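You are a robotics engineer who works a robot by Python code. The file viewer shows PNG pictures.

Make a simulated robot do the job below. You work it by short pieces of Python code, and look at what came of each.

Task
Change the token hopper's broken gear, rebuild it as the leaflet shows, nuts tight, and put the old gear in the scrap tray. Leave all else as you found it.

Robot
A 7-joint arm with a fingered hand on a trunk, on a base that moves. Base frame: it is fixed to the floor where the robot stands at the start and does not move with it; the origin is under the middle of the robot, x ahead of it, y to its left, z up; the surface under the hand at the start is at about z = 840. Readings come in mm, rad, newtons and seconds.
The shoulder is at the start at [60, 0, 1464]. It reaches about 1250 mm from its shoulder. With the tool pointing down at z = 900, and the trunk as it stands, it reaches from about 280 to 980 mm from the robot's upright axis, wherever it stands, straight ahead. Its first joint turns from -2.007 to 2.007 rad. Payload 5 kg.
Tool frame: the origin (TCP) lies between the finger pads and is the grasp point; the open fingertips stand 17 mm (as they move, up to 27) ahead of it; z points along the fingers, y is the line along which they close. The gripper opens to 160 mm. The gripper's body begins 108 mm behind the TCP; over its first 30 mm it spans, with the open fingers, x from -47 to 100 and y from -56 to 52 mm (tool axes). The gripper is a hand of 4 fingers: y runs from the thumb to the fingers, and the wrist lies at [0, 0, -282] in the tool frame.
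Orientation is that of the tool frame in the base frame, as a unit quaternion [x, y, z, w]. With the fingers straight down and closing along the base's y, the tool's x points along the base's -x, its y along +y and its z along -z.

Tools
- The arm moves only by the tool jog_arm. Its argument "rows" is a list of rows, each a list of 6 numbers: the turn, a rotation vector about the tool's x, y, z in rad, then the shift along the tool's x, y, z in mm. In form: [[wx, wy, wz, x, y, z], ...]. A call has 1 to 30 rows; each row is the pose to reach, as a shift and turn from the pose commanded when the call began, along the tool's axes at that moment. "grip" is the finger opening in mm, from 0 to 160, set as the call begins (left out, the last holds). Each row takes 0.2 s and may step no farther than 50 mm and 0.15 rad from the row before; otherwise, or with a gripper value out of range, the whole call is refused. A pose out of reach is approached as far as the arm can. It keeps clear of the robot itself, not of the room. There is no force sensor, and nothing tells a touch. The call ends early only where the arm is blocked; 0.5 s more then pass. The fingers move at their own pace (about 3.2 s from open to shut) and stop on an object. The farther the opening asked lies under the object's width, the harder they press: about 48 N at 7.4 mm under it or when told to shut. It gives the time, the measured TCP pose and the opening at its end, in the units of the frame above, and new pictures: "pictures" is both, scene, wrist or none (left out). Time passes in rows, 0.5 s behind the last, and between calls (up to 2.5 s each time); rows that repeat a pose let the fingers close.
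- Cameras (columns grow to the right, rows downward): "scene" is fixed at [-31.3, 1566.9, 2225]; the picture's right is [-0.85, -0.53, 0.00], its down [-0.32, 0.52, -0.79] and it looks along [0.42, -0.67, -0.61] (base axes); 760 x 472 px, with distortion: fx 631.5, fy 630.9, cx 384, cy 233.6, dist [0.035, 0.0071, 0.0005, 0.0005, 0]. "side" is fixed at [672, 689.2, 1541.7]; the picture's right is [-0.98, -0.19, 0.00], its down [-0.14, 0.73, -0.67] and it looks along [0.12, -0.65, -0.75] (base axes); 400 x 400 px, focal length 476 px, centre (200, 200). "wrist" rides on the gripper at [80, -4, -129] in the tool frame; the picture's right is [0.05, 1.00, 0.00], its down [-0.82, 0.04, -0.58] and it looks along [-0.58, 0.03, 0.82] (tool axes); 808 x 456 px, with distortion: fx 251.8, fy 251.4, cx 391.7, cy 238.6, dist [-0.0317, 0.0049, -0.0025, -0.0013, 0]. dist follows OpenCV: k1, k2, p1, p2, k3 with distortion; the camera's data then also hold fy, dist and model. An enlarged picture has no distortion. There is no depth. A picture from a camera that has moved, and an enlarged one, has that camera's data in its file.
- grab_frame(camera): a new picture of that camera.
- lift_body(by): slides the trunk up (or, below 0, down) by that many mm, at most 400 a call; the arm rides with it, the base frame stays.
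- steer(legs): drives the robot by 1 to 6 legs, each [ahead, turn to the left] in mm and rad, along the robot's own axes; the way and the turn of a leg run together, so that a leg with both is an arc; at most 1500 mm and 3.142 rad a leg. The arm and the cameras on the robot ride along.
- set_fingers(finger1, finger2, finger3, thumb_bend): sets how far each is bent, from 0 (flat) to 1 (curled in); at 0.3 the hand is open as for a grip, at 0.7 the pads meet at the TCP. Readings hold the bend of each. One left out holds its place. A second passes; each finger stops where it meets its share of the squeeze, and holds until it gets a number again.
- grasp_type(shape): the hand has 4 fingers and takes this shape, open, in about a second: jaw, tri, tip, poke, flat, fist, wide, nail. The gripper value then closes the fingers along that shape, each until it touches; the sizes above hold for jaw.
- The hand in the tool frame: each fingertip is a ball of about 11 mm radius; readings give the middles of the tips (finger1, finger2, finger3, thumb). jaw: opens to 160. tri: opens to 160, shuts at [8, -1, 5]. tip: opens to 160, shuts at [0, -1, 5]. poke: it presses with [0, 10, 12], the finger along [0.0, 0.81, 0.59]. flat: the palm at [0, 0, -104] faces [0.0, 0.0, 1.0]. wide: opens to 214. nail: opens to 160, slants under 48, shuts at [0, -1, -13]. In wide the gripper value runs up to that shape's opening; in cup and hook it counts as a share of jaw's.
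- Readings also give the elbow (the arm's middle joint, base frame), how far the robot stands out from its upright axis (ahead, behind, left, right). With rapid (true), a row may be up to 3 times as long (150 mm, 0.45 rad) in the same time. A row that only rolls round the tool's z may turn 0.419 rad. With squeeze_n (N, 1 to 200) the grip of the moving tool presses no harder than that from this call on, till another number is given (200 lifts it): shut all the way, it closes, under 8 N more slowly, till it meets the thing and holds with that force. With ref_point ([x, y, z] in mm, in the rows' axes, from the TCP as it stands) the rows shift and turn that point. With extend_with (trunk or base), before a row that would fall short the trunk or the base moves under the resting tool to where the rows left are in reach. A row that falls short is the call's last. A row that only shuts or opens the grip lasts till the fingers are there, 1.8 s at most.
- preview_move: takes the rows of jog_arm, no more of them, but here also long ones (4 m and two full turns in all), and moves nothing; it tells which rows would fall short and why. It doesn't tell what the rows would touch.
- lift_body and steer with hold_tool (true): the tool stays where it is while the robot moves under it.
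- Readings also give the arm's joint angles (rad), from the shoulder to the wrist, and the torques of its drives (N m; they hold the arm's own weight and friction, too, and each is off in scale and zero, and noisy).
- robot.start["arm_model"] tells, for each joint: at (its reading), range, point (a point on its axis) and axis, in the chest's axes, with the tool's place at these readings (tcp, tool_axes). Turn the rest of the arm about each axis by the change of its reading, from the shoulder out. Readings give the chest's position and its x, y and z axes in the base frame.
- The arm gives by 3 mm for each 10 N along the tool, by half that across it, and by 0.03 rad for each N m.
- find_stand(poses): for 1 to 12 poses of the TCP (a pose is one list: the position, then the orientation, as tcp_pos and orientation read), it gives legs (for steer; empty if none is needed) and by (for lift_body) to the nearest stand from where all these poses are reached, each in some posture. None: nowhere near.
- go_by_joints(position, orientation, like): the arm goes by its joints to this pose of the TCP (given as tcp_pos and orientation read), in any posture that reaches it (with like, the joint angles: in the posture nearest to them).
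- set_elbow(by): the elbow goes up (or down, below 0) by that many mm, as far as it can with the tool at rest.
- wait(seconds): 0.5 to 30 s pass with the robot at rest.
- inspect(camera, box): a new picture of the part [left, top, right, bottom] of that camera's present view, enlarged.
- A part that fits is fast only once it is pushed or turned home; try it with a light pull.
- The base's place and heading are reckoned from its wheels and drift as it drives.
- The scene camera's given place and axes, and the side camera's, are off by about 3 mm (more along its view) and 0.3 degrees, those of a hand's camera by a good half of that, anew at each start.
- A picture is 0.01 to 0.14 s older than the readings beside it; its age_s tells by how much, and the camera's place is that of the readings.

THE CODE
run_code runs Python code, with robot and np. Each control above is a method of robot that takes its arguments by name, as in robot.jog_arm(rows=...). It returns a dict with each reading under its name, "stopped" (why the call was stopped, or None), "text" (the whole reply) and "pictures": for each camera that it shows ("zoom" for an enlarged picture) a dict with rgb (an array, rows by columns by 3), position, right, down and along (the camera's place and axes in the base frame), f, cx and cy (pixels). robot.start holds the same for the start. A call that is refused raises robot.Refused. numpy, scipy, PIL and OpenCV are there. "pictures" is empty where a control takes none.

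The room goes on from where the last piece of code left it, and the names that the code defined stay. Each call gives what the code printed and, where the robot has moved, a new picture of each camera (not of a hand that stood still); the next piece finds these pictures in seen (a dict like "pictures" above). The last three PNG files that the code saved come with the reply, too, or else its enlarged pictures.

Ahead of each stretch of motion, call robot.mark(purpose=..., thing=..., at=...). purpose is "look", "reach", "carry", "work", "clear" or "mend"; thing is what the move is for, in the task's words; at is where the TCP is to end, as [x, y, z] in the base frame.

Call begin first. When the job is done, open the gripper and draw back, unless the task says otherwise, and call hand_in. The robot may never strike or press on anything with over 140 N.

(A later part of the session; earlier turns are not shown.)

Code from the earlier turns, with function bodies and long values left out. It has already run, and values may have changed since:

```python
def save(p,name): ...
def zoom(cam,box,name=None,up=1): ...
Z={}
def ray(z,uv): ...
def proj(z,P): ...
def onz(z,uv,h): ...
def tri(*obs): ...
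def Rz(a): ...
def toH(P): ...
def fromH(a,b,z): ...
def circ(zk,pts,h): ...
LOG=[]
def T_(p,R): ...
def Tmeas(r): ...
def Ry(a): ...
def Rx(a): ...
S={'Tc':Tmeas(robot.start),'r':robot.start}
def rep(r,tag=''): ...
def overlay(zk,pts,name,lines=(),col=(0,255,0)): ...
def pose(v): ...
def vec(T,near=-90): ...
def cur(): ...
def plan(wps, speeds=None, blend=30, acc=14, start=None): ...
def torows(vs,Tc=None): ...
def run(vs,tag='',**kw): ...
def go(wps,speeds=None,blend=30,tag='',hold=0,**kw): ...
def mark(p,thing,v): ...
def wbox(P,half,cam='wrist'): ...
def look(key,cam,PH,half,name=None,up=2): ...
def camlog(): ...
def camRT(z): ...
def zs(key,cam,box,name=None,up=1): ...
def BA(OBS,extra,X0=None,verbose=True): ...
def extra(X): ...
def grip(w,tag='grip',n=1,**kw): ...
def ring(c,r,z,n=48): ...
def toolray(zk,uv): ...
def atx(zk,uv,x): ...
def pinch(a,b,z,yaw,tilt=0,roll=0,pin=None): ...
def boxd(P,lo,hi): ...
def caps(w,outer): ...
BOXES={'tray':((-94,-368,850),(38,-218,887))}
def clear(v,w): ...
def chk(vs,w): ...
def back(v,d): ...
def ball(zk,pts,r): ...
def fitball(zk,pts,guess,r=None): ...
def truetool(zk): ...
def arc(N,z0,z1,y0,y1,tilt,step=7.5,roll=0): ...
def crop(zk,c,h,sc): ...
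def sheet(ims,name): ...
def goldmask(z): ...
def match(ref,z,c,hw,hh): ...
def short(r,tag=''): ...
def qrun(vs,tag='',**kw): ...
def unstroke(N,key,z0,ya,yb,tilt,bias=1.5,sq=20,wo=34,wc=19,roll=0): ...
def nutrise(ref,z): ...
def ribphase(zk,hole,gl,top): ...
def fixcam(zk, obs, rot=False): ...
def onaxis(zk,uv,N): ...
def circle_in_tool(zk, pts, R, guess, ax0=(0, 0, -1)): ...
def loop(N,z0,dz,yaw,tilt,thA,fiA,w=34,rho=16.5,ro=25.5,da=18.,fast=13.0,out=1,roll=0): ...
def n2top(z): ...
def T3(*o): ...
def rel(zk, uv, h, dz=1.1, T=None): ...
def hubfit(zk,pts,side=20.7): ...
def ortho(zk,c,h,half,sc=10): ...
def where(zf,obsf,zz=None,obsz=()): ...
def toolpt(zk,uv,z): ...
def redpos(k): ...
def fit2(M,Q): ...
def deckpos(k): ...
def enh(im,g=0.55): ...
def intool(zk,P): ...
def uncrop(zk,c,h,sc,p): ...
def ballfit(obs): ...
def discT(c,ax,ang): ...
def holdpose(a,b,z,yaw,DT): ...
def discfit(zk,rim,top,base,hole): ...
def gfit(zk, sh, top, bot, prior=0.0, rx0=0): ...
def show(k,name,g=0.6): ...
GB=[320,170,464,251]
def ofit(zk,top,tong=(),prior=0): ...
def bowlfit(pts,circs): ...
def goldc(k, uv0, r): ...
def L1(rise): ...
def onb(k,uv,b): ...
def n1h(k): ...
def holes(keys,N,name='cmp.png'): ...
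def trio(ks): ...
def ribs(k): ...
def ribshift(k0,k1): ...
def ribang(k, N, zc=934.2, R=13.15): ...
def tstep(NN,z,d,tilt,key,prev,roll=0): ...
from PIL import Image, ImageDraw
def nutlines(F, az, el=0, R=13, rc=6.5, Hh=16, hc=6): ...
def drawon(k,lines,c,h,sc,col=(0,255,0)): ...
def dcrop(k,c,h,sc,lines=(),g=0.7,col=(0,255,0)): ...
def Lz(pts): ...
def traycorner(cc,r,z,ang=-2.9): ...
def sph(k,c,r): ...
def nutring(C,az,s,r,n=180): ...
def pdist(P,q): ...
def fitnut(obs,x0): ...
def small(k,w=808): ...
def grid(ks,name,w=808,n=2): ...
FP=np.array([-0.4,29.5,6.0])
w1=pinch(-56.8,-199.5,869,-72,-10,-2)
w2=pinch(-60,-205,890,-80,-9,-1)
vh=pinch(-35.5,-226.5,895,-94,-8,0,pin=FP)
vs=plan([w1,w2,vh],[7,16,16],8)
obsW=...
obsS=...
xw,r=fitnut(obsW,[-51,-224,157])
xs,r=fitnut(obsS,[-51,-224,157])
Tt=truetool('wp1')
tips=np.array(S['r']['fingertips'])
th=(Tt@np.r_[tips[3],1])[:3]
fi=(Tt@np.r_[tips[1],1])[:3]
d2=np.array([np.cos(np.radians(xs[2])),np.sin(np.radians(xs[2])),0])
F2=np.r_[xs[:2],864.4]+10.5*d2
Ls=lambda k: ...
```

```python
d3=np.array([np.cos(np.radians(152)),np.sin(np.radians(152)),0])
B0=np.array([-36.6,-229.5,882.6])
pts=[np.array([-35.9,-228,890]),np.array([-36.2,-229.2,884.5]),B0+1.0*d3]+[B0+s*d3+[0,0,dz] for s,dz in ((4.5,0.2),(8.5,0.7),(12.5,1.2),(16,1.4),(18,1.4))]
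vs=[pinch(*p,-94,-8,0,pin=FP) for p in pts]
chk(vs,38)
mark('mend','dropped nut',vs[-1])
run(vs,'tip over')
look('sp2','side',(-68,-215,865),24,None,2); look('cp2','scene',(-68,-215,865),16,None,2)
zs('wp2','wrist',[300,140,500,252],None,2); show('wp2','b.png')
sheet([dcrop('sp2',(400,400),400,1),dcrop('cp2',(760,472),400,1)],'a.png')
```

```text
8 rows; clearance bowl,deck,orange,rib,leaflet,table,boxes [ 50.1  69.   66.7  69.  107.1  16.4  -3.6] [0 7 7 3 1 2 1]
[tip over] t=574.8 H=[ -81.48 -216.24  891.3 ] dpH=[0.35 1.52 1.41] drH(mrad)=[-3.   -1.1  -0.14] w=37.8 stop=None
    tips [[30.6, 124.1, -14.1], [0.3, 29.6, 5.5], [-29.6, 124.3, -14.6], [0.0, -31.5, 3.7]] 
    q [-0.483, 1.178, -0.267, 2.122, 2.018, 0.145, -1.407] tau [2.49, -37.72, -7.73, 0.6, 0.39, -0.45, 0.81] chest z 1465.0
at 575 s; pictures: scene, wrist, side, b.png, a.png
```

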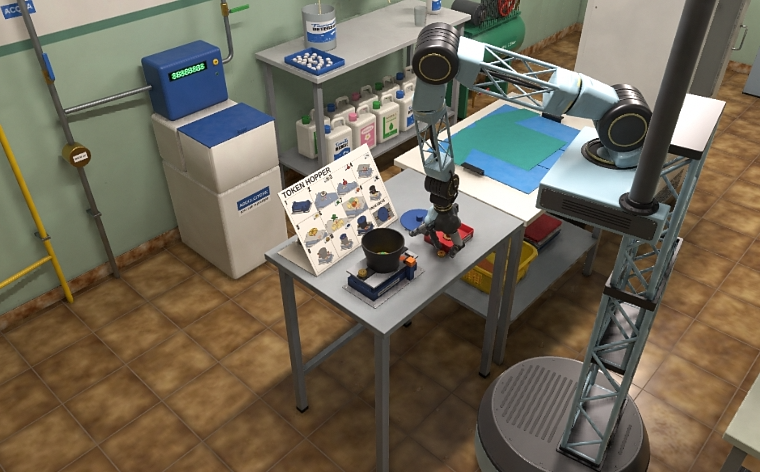

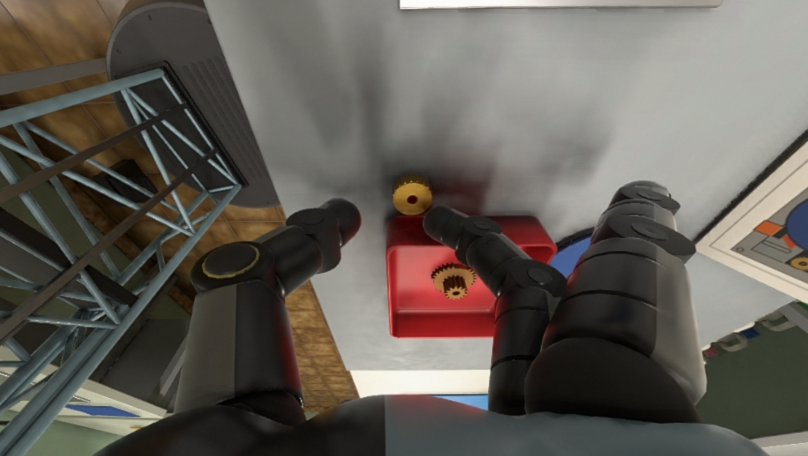

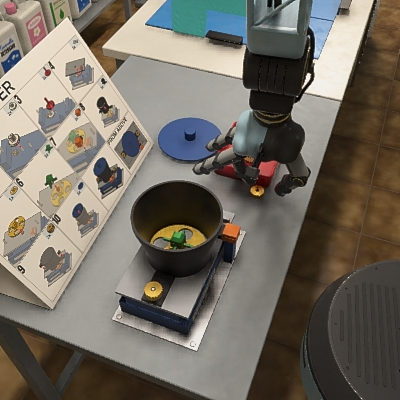

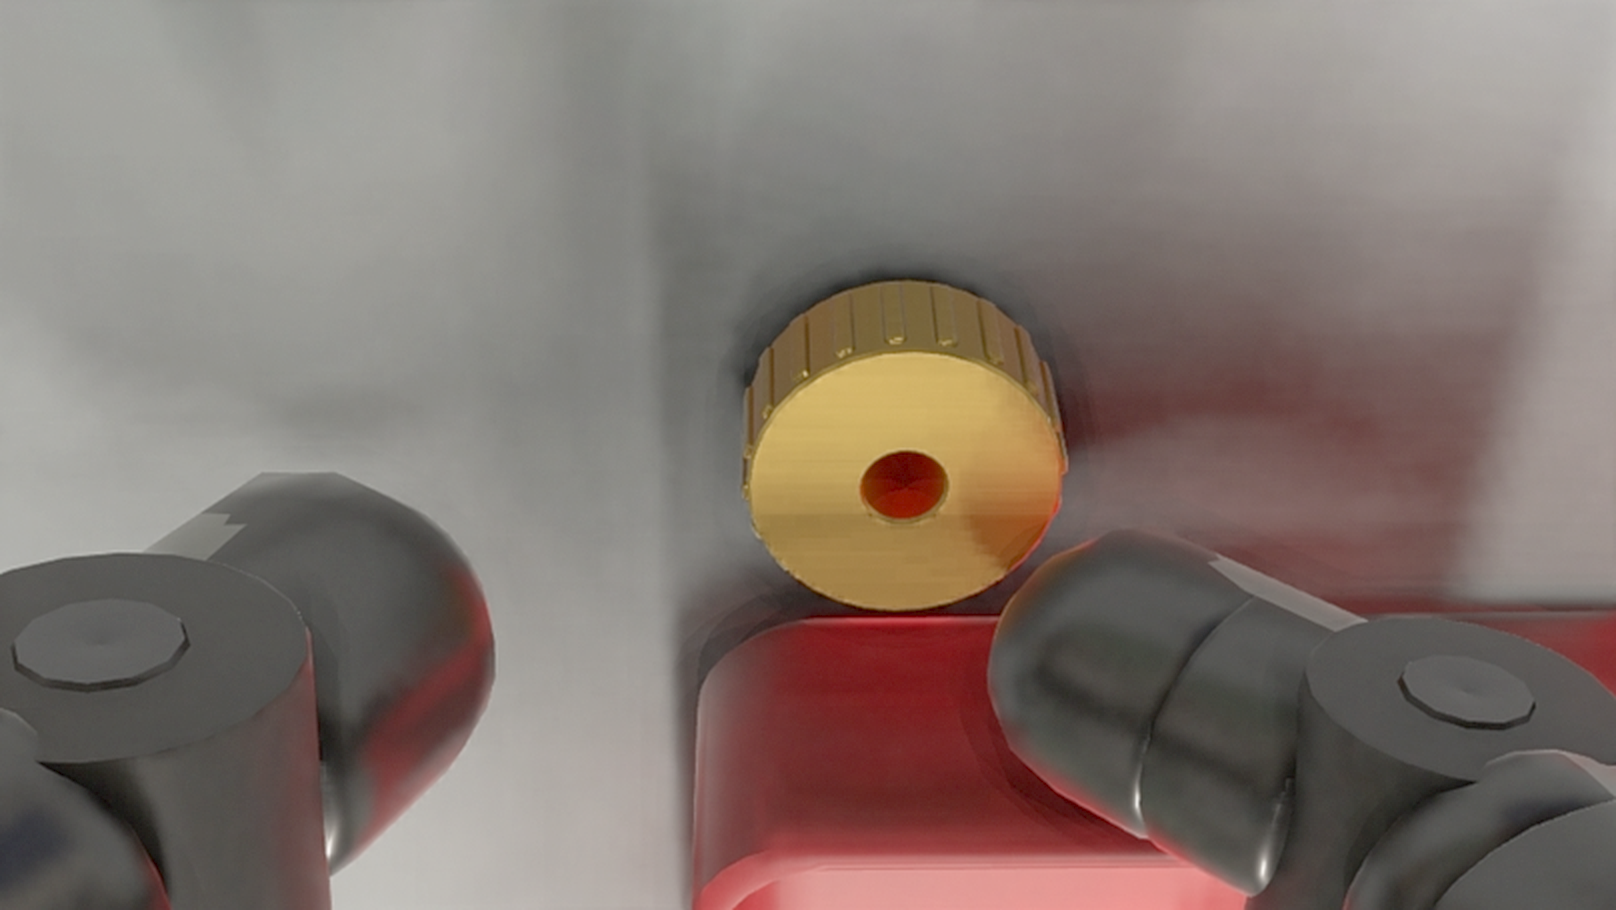

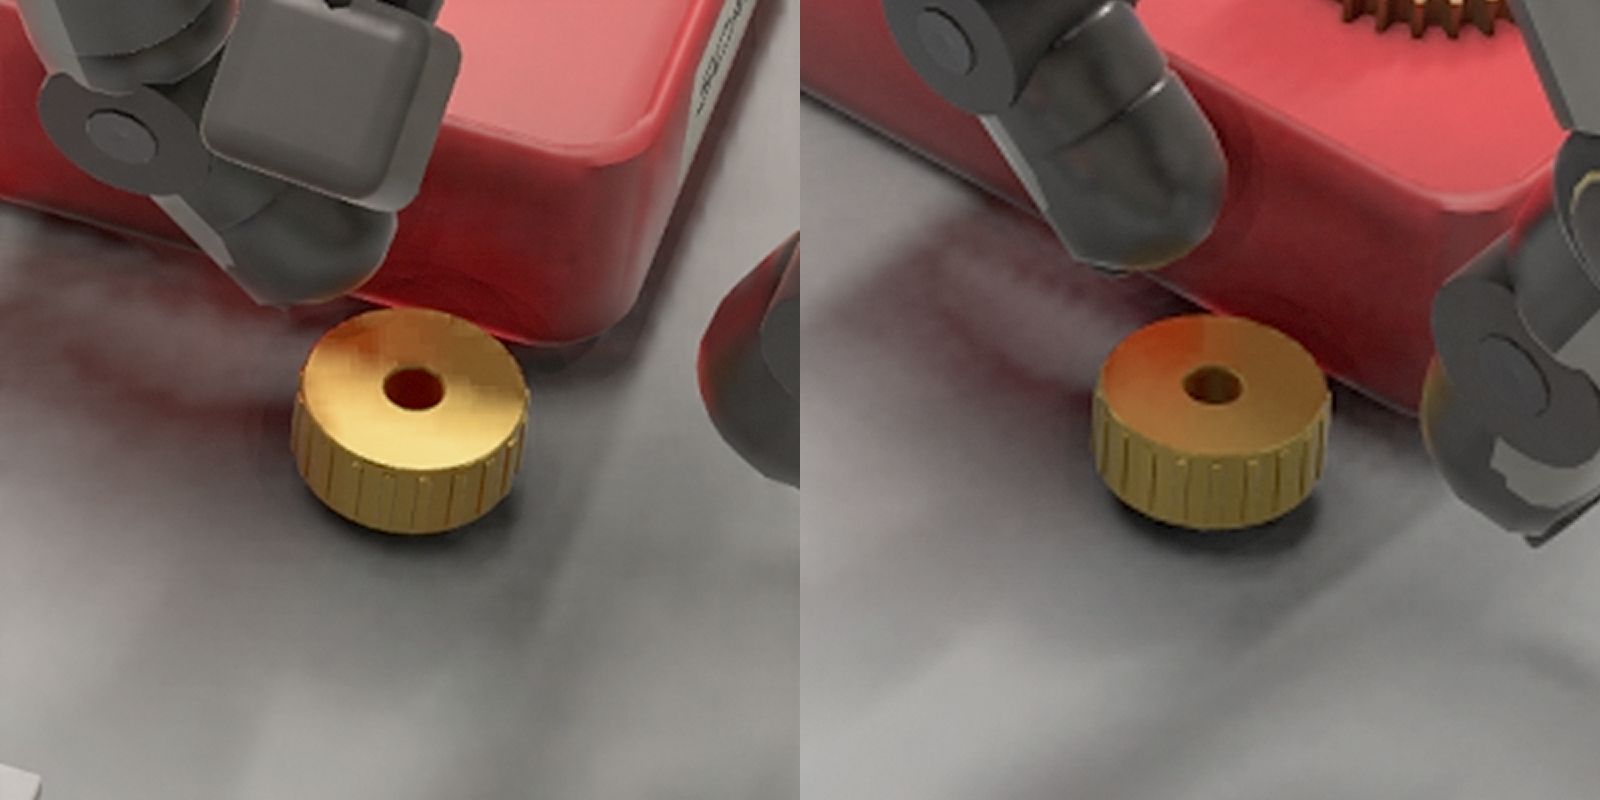

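```python
print(T3(('sp2',(414,388)),('cp2',(360+413,72+385)),('wp2',(904,486))), toH(onz(Z['wp2'],(904,486),867.3)),toH(onz(Z['sp2'],(414,388),867.3)))
import cv2
for k in ['wn8','wn8b','wn9b','wn10','wn11','wm3','wm2']:
    z=Z[k]; print(k,z['st'],z['rgb'].shape,round(z['f'],1),round(z['cx'],1),round(z['cy'],1))
grid(['wn8','wn8b','wn9b','wn10','wn11','wm3'],'a.png')
for t in (0,3,6,9):
    for y in (-75,-90,-100):
        print(t,y,end=' '); chk([pinch(1.6,-91.2,z,y,t,1) for z in (943,950,965)],24)
```

```text
(array([ -68.7, -216.5,  866.6]), np.float64(0.6)) [ -68.6  -216.57  867.3 ] [ -69.33 -215.25  867.3 ]
wn8 300 (455, 808, 3) 1407.9 401.7 385.3
wn8b 300 (455, 808, 3) 1405.4 401.4 525.3
wn9b 301 (455, 808, 3) 1405.4 401.4 525.3
wn10 302 (455, 808, 3) 1407.9 401.7 385.3
wn11 303 (455, 808, 3) 1407.9 401.7 385.3
wm3 332 (455, 808, 3) 1407.9 401.7 385.3
wm2 331 (455, 808, 3) 1407.9 401.7 385.3
0 -75 3 rows; clearance bowl,deck,orange,rib,leaflet,table,boxes [-7.5  8.3 32.1 10.  78.9 77.7 19.3] [0 0 0 0 0 0 0]
0 -90 3 rows; clearance bowl,deck,orange,rib,leaflet,table,boxes [ 9.   8.5 26.2  6.5 81.9 77.7 19.3] [0 0 0 0 0 0 0]
0 -100 3 rows; clearance bowl,deck,orange,rib,leaflet,table,boxes [12.7  8.4 23.1  5.  79.1 77.7 19.3] [2 0 0 0 0 0 0]
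3 -75 3 rows; clearance bowl,deck,orange,rib,leaflet,table,boxes [-4.3  8.3 32.5 10.  77.9 76.1 19.3] [0 0 0 0 0 0 0]
3 -90 3 rows; clearance bowl,deck,orange,rib,leaflet,table,boxes [12.1  8.5 26.6  6.5 81.1 76.1 19.3] [0 0 0 0 0 0 0]
3 -100 3 rows; clearance bowl,deck,orange,rib,leaflet,table,boxes [14.   8.4 23.4  5.  80.  76.1 19.3] [2 0 0 0 0 0 0]
6 -75 3 rows; clearance bowl,deck,orange,rib,leaflet,table,boxes [-1.   8.3 32.7 10.1 76.9 74.6 19.3] [0 0 0 0 0 0 0]
6 -90 3 rows; clearance bowl,deck,orange,rib,leaflet,table,boxes [15.3  8.5 27.   6.5 80.2 74.6 19.3] [0 0 0 0 0 0 0]
6 -100 3 rows; clearance bowl,deck,orange,rib,leaflet,table,boxes [15.3  8.4 23.7  5.1 80.9 74.6 19.3] [2 0 0 0 0 0 0]
9 -75 3 rows; clearance bowl,deck,orange,rib,leaflet,table,boxes [ 2.3  8.3 33.  10.1 75.9 73.  19.4] [0 0 0 0 0 0 0]
9 -90 3 rows; clearance bowl,deck,orange,rib,leaflet,table,boxes [18.5  8.5 27.3  6.6 79.4 73.  19.4] [0 0 0 0 0 0 0]
9 -100 3 rows; clearance bowl,deck,orange,rib,leaflet,table,boxes [16.5  8.5 24.   5.1 81.8 73.  19.4] [2 0 0 0 0 0 0]
at 575 s; pictures: a.png
```

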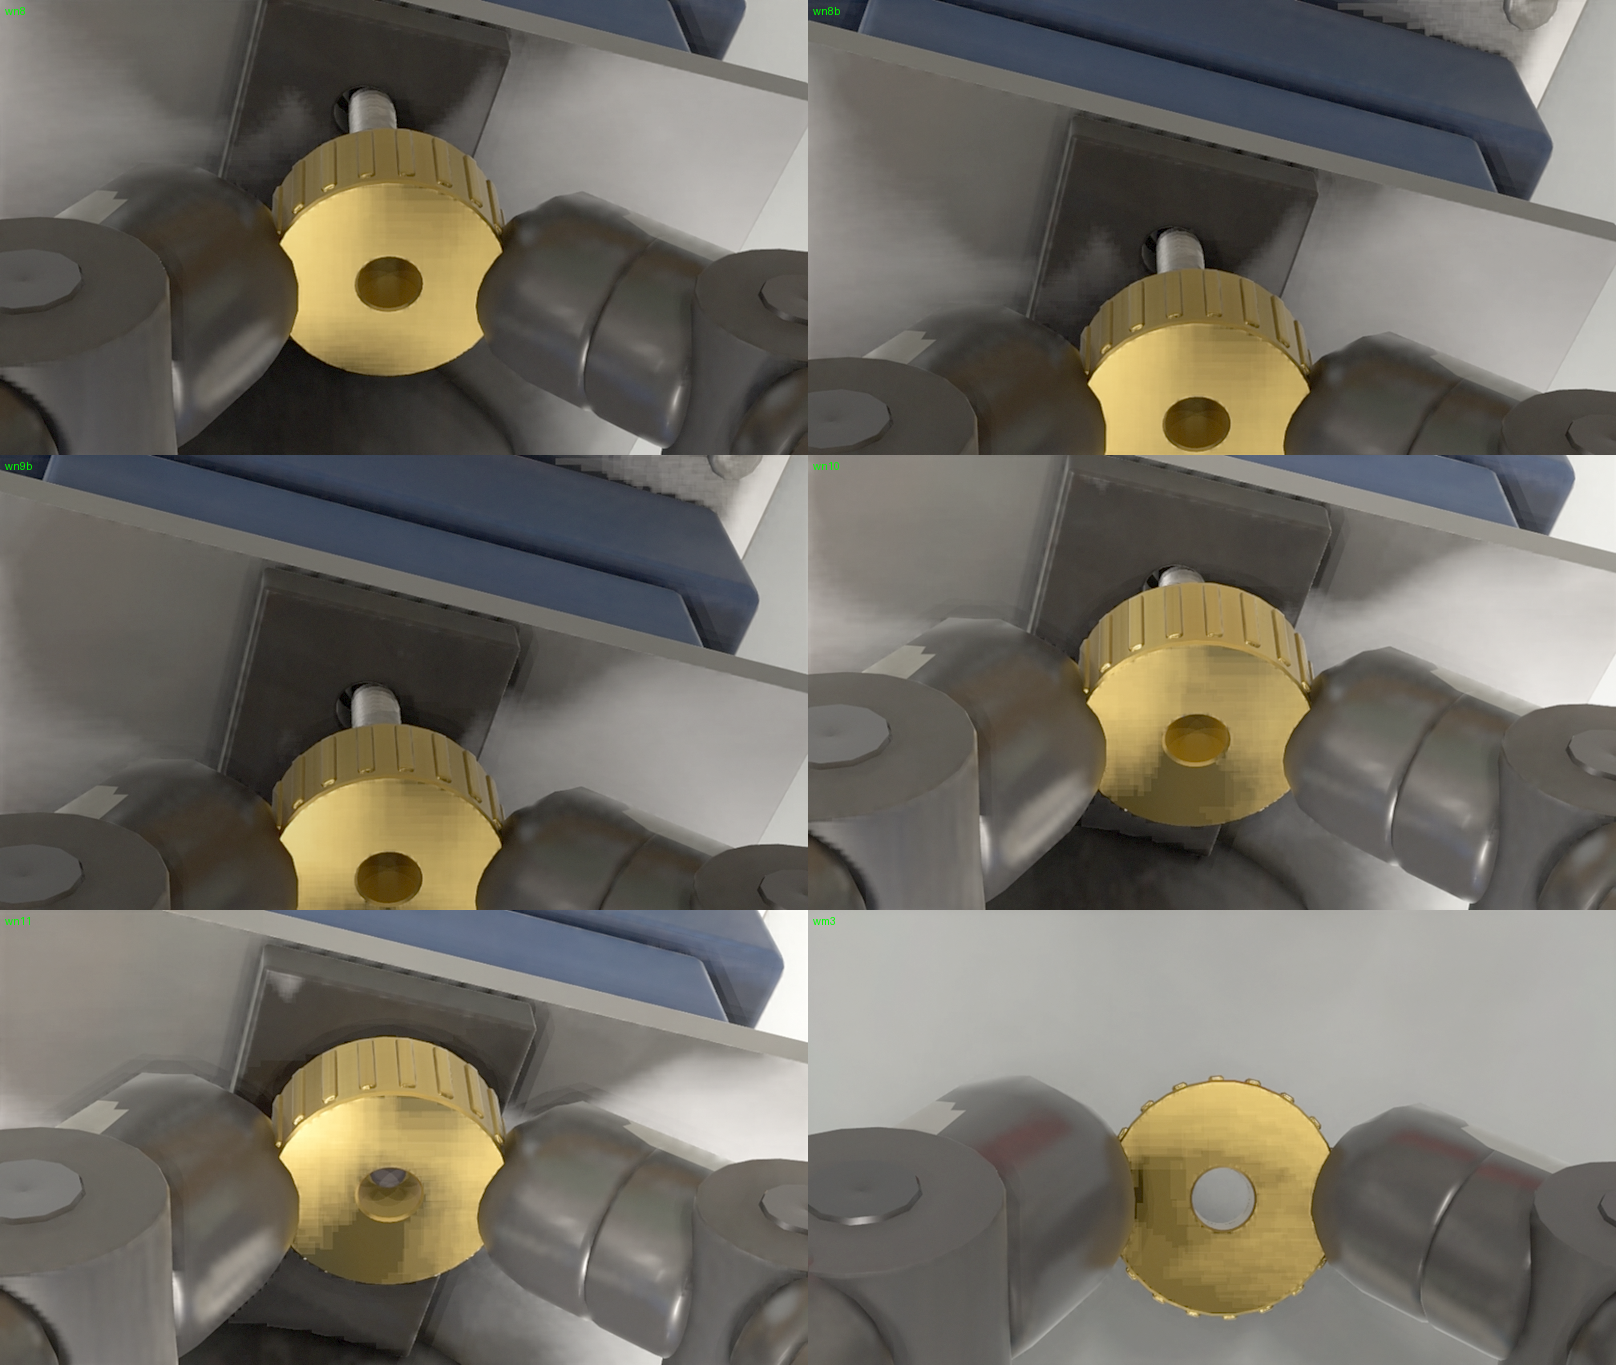

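```python
NP=np.array([-68.6,-216.5])
YP,TP,RP=-73,3,0.5
PN=np.array([0,-1.0,4.2])
vg=pinch(NP[0]-0.5,NP[1]-1.2,868.0,YP,TP,RP,pin=PN)
w1=pinch(NP[0]-1.5,NP[1]-0.5,884,-80,-1,0.3,pin=PN)
vs=plan([w1,vg],[14,9],8); chk(vs,38); print(np.round(vs,1))
mark('mend','dropped nut',vg)
run(vs,'round nut')
zs('wq1','wrist',GB,None,2); show('wq1','b.png')
look('sq1','side',(-68,-215,865),24,None,2); look('cq1','scene',(-68,-215,865),16,None,2)
sheet([dcrop('sq1',(400,400),400,1),dcrop('cq1',(760,472),400,1)],'a.png')
```

```text
13 rows; clearance bowl,deck,orange,rib,leaflet,table,boxes [ 54.2  37.2  68.4  71.6  99.1   1.9 -11. ] [ 0 12  0  0 12 12  3]
[[ -80.5 -217.7  889.7  -92.5   -7.3    0. ]
 [ -78.7 -217.5  889.5  -90.5   -6.3    0.1]
 [ -76.9 -217.4  889.2  -88.5   -5.3    0.1]
 [ -75.  -217.2  889.   -86.5   -4.3    0.2]
 [ -73.2 -217.1  888.7  -84.5   -3.2    0.2]
 [ -71.4 -216.9  888.5  -82.5   -2.2    0.2]
 [ -69.7 -216.8  888.   -80.5   -1.3    0.3]
 [ -69.  -216.9  885.9  -79.    -0.4    0.3]
 [ -68.8 -217.   883.1  -77.8    0.3    0.4]
 [ -68.6 -217.2  880.2  -76.5    1.     0.4]
 [ -68.4 -217.3  877.3  -75.2    1.7    0.4]
 [ -68.2 -217.5  874.5  -74.     2.4    0.5]
 [ -68.  -217.6  872.2  -73.     3.     0.5]]
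[round nut] t=577.7 H=[ -66.54 -216.16  874.5 ] dpH=[1.51 1.45 2.31] drH(mrad)=[-2.54  0.61 -2.07] w=37.8 stop=None
    tips [[30.6, 124.1, -14.1], [0.3, 29.6, 5.5], [-29.6, 124.3, -14.6], [0.0, -31.5, 3.7]] 
    q [-0.517, 1.264, -0.415, 2.098, 1.958, 0.485, -1.73] tau [1.18, -36.77, -9.81, 1.52, 0.49, 0.11, 0.73] chest z 1467.3
at 578 s; pictures: scene, wrist, side, b.png, a.png
```

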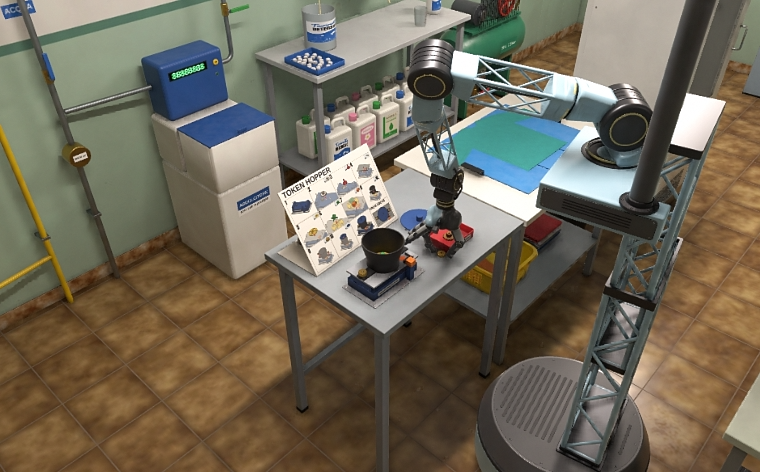

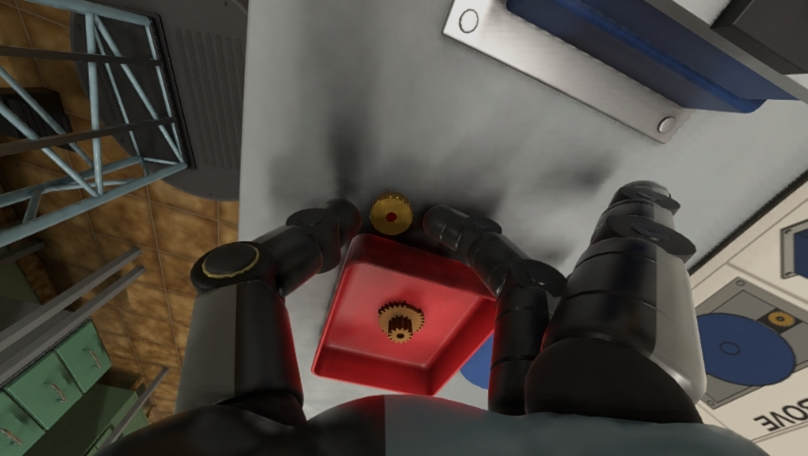

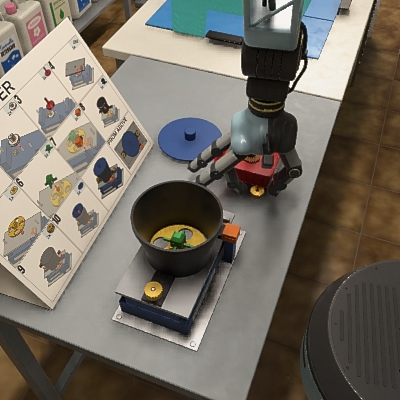

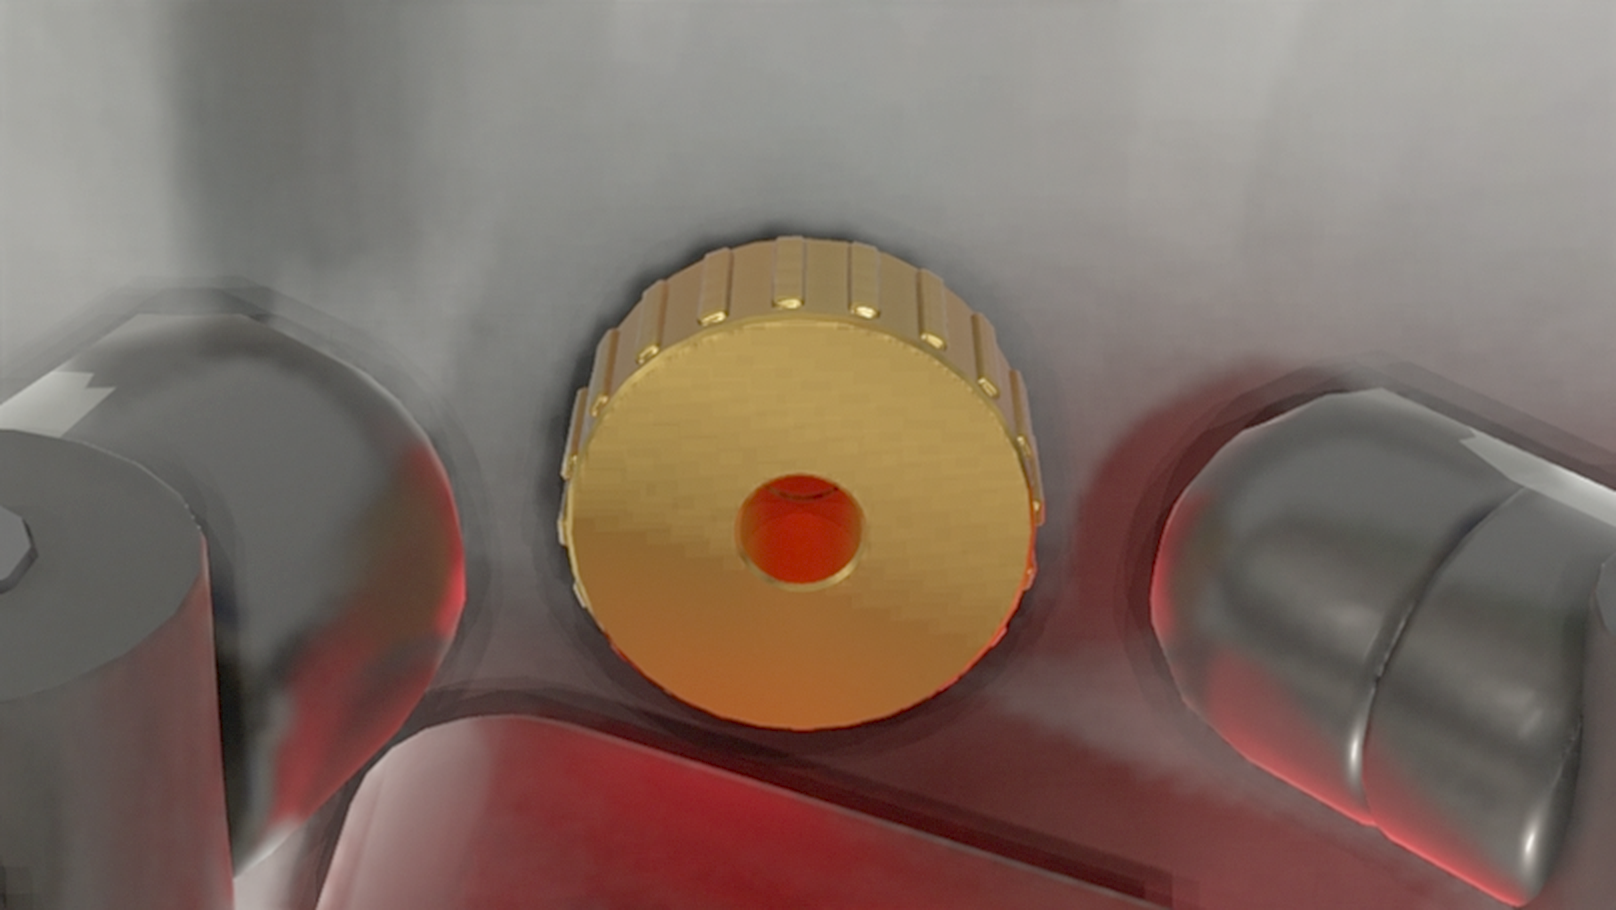

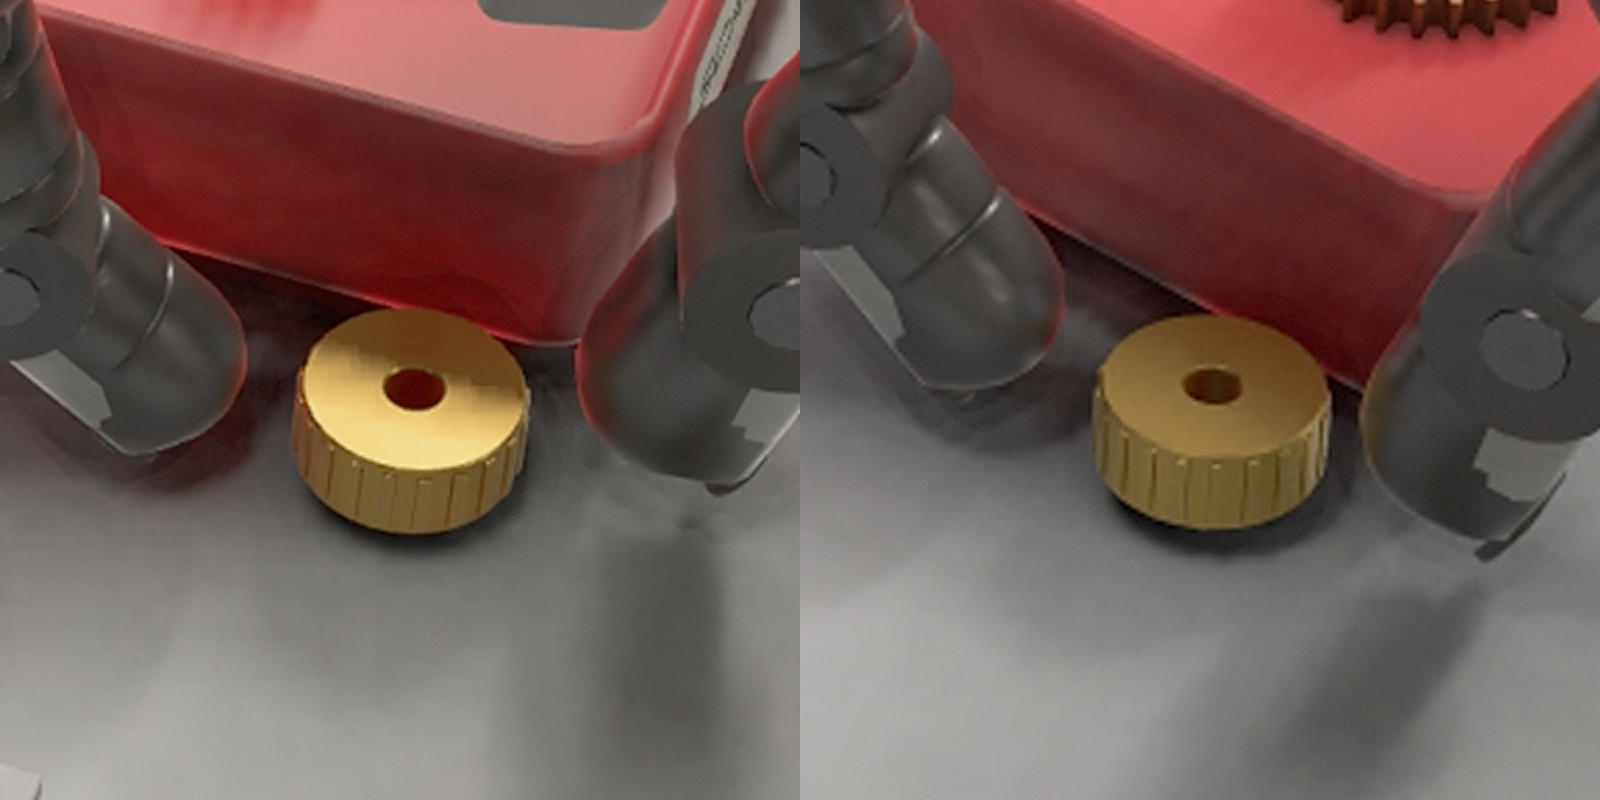

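```python
Tt=truetool('wq1'); Ti=np.linalg.inv(Tt)
Pn=onz(Z['wq1'],(800,532),867.3); print(toH(Pn),toH(Tt[:3,3]),(Ti@np.r_[Pn,1])[:3])
for nm,k,uv in (('n1','wn8',(778,566)),('n2old','wm3',(830,576))):
    print(nm,[np.round(toolpt(k,uv,z),1) for z in (3,4,5,6)])
print('pinch centre',[np.round(toolpt('wq1',(806,588),z),1) for z in (4,5)])
tips=np.array(S['r']['fingertips'])
th=(Tt@np.r_[tips[3],1])[:3]; fi=(Tt@np.r_[tips[1],1])[:3]; print(toH(th),toH(fi))
Ls=lambda k:[sph(k,th,12.5),sph(k,fi,10.5)]
sheet([dcrop('sq1',(400,400),400,1,Ls('sq1')),dcrop('cq1',(760,472),400,1,Ls('cq1'))],'a.png')
```

```text
[ -68.16 -215.1   867.3 ] [ -67.15 -216.42  874.52] [ 1.2  -0.51  7.3 ]
n1 [array([ 1.5, -1.7,  3. ]), array([ 0.9, -1.7,  4. ]), array([ 0.3, -1.7,  5. ]), array([-0.3, -1.7,  6. ])]
n2old [array([1. , 1.1, 3. ]), array([0.4, 1.2, 4. ]), array([-0.2,  1.2,  5. ]), array([-0.8,  1.3,  6. ])]
pinch centre [array([-0.4, -0.1,  4. ]), array([-1. , -0.1,  5. ])]
[ -97.37 -225.44  871.17] [ -39.06 -207.26  868.72]
at 578 s; pictures: a.png
```

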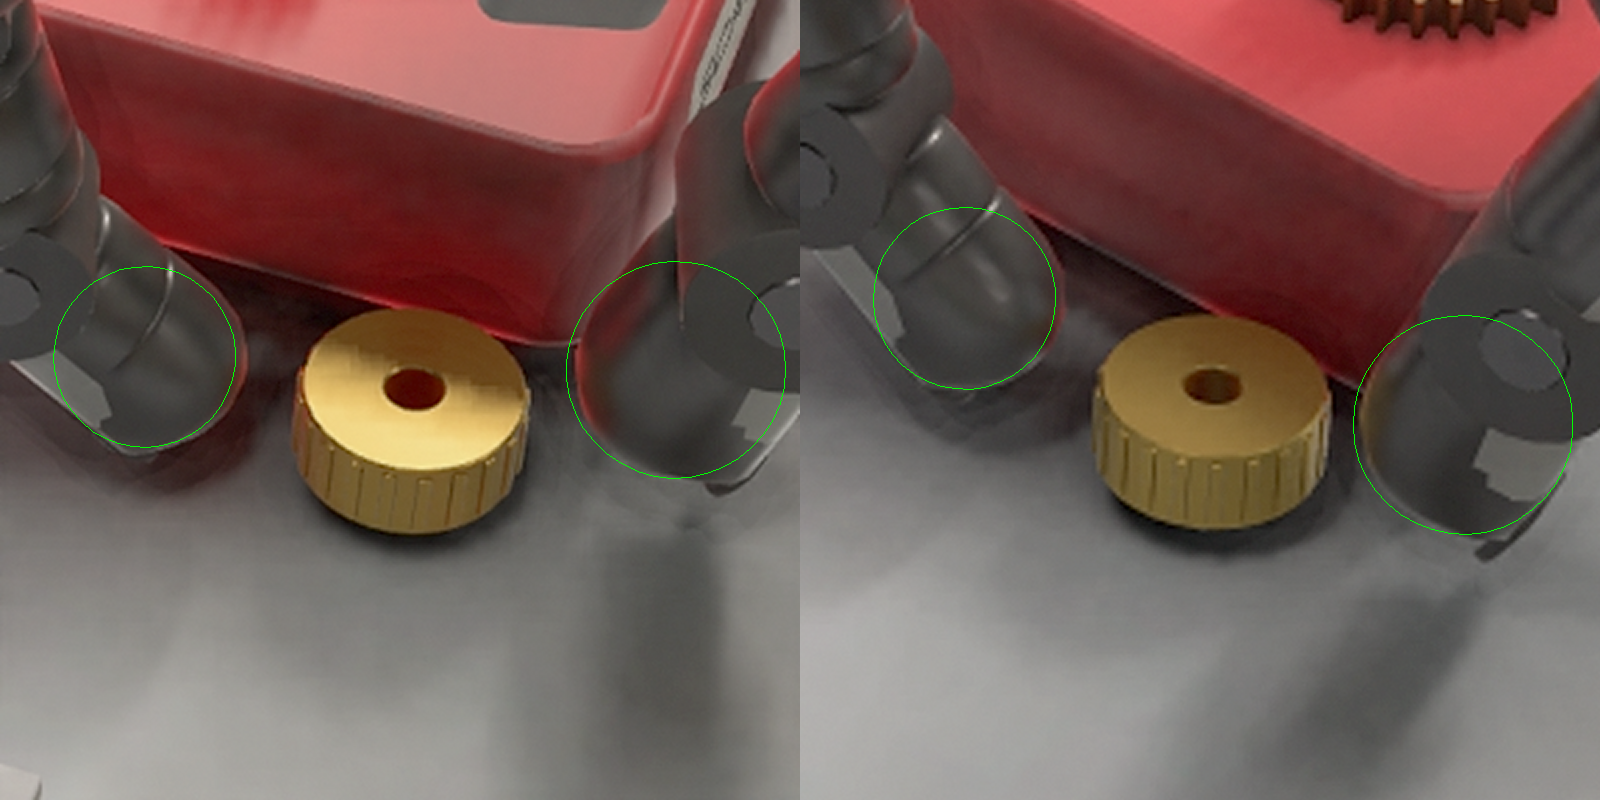

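```python
v0=cur()
va=v0+np.array([-0.4,1.2,-2.0,0,0,0]); vb=v0+np.array([-0.4,1.3,-6.2,0,0,0])
mark('mend','dropped nut',vb)
run([va,vb],'nails down')
run([vb]*5,'pinch',grip=0,squeeze_n=16)
zs('wq2','wrist',GB,None,2)
w=S['r']['gripper_width']
if 20<w<27:
    vl=vb+np.array([0,0,20,0,0,0])
    mark('carry','nut',vl)
    run([vb+np.array([0,0,dz,0,0,0]) for dz in (4,10,16,20)],'lift')
    zs('wq3','wrist',GB,None,2)
    look('sq3','side',(-68,-215,880),24,None,2); look('cq3','scene',(-68,-215,880),16,None,2)
    sheet([dcrop('sq3',(400,400),400,1),dcrop('cq3',(760,472),400,1)],'a.png')
    grid(['wq2','wq3'],'b.png')
else: show('wq2','b.png')
```

```text
[nails down] t=578.6 H=[ -67.96 -215.61  867.1 ] dpH=[0.48 0.7  1.11] drH(mrad)=[-3.53 -1.12 -0.61] w=38.5 stop=None
    tips [[30.6, 124.1, -14.1], [0.3, 29.6, 5.5], [-29.6, 124.3, -14.6], [0.0, -31.5, 3.7]] 
    q [-0.52, 1.276, -0.414, 2.089, 1.969, 0.487, -1.733] tau [1.1, -35.33, -8.37, 0.98, 0.41, -0.04, 0.75] chest z 1467.5
[pinch] t=580.1 H=[ -67.75 -215.67  868.2 ] dpH=[0.7  0.63 2.21] drH(mrad)=[-6.64  5.42 -1.9 ] w=23.9 stop=None
    tips [[30.4, 111.1, -4.2], [0.0, 20.8, 4.8], [-29.4, 116.4, -8.7], [0.1, -22.7, 3.2]] 
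    q [-0.517, 1.274, -0.41, 2.087, 1.957, 0.48, -1.721] tau [0.91, -36.38, -9.69, 0.1, 0.75, 0.19, 0.7] chest z 1467.2
[lift] t=581.3 H=[ -67.63 -215.24  887.8 ] dpH=[0.82 1.06 1.81] drH(mrad)=[-5.29 -0.06 -2.05] w=24.2 stop=None
    tips [[30.1, 100.1, 2.3], [0.0, 20.8, 4.8], [-29.5, 96.5, 5.4], [0.1, -22.7, 3.2]] 
    q [-0.518, 1.234, -0.419, 2.117, 1.937, 0.48, -1.716] tau [1.85, -36.69, -9.87, 0.8, 0.38, 0.01, 0.77] chest z 1467.3
at 581 s; pictures: scene, wrist, side, a.png, b.png
```

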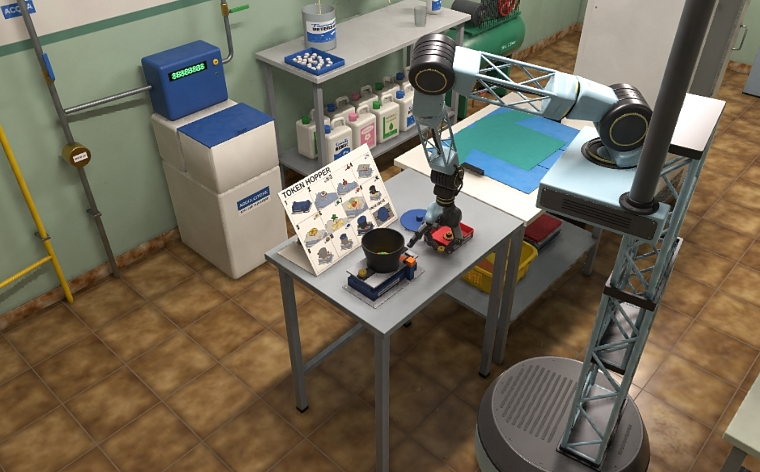

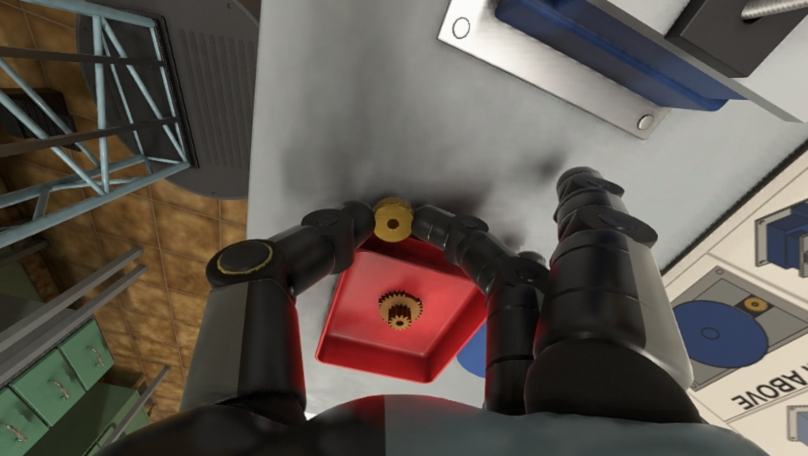

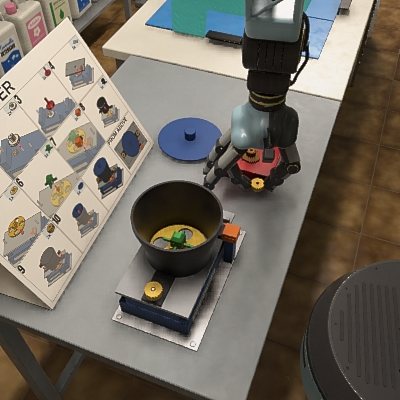

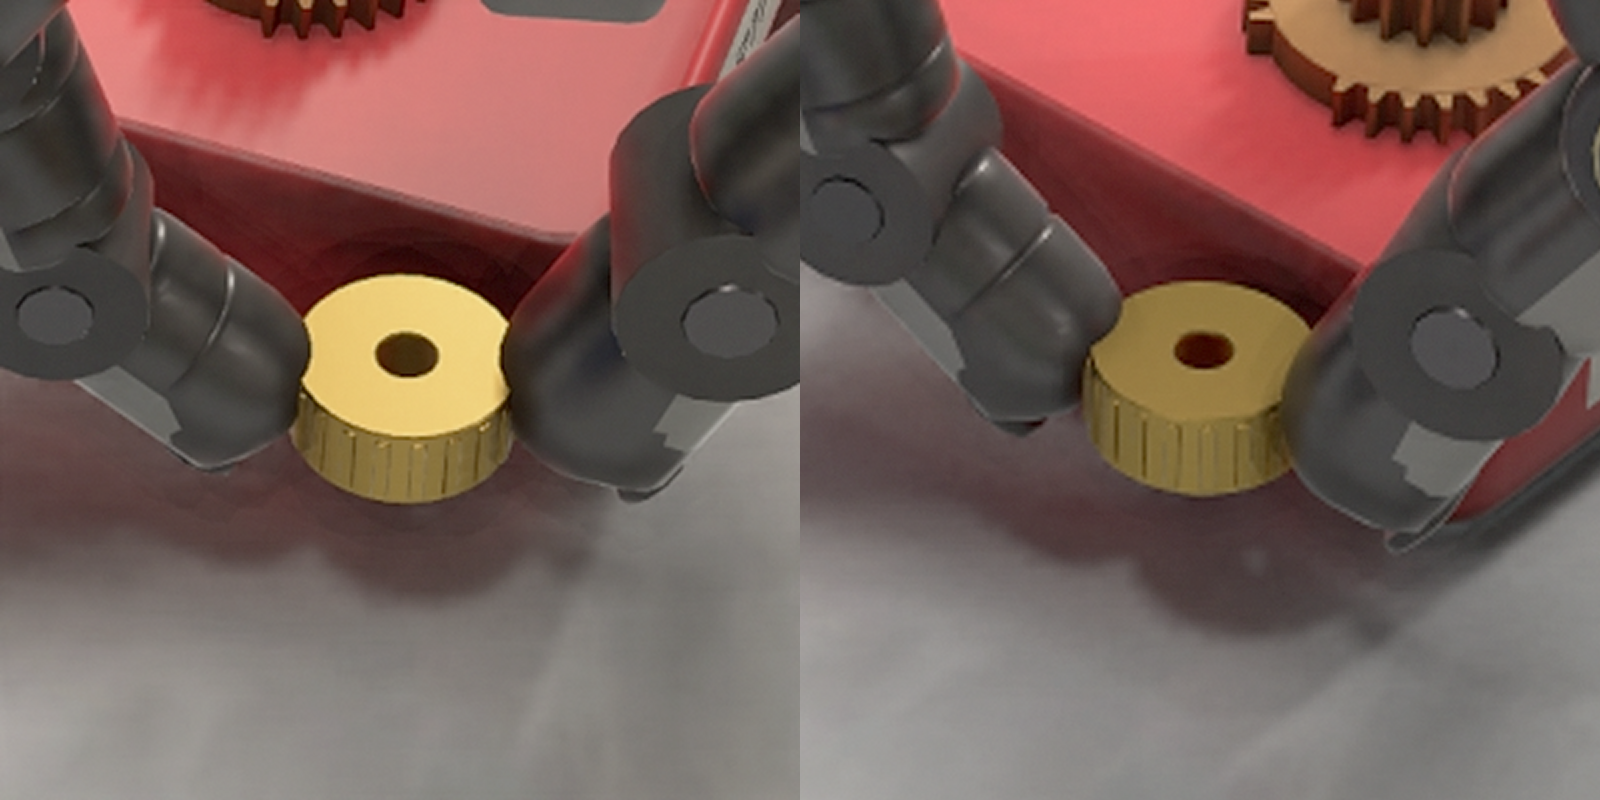

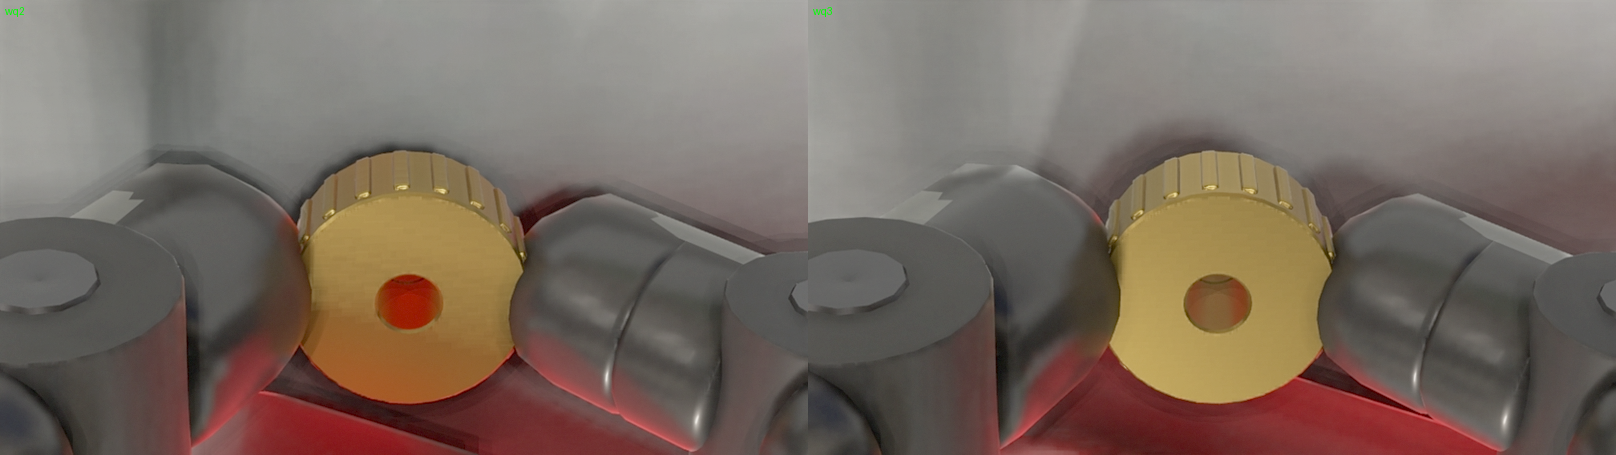

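```python
Tt=truetool('wq2'); Ti=np.linalg.inv(Tt)
Pn=onz(Z['wq2'],(818,607),867.3); NT=(Ti@np.r_[Pn,1])[:3]; NAX=Ti[:3,:3]@np.array([0,0,-1.]); print(toH(Pn),toH(Tt[:3,3]),NT,NAX)
w1=np.array([-58,-198,935,-76,3,0.5]); w2=np.array([-12,-135,964,-85,3,0.5]); vh=np.array([0.8,-118,965,-87,3,0.5])
vs=plan([w1,w2,vh],[24,26,14],25,acc=7); chk(vs,24); print(np.round(vs,1))
cl=np.array([clear(v,24) for v in vs])
if cl.min()>2:
    mark('carry','nut',vh)
    run(vs,'n2 carry')
    zs('wq4','wrist',[320,140,464,221],None,2); zs('wq4b','wrist',GB,None,2)
    look('cq4','scene',(1.6,-105,945),16,None,2)
    show('wq4','a.png'); show('wq4b','b.png'); show('cq4','c.png')
```

```text
[ -68.83 -215.41  867.3 ] [ -69.12 -216.13  867.74] [0.58 0.5  0.47] [-0.05  0.01  1.  ]
9 rows; clearance bowl,deck,orange,rib,leaflet,table,boxes [33.1 21.4 54.  37.9 90.5 22.5  9.5] [8 4 8 8 8 0 0]
[[ -67.  -213.8  892.8  -73.4    3.     0.5]
 [ -64.2 -208.9  905.8  -74.2    3.     0.5]
 [ -59.2 -200.5  924.4  -75.6    3.     0.5]
 [ -48.5 -185.   940.5  -77.8    3.     0.5]
 [ -34.4 -165.7  949.9  -80.6    3.     0.5]
 [ -20.6 -146.9  958.4  -83.3    3.     0.5]
 [  -9.8 -132.1  963.6  -85.3    3.     0.5]
 [  -2.4 -122.3  964.7  -86.5    3.     0.5]
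 [   0.8 -118.   965.   -87.     3.     0.5]]
[n2 carry] t=583.5 H=[   0.92 -118.79  966.3 ] dpH=[ 0.12 -0.79  1.3 ] drH(mrad)=[ 2.39 -0.58 -2.61] w=24.2 stop=None
    tips [[30.3, 100.3, 3.4], [0.0, 20.8, 4.8], [-30.5, 95.7, 4.5], [0.1, -22.7, 3.2]] 
    q [-0.592, 1.073, -0.417, 1.995, 1.367, 0.424, -0.822] tau [1.27, -39.81, -9.31, -3.36, 0.56, -0.04, 0.66] chest z 1467.3
at 583 s; pictures: scene, wrist, side, a.png, b.png, c.png
```

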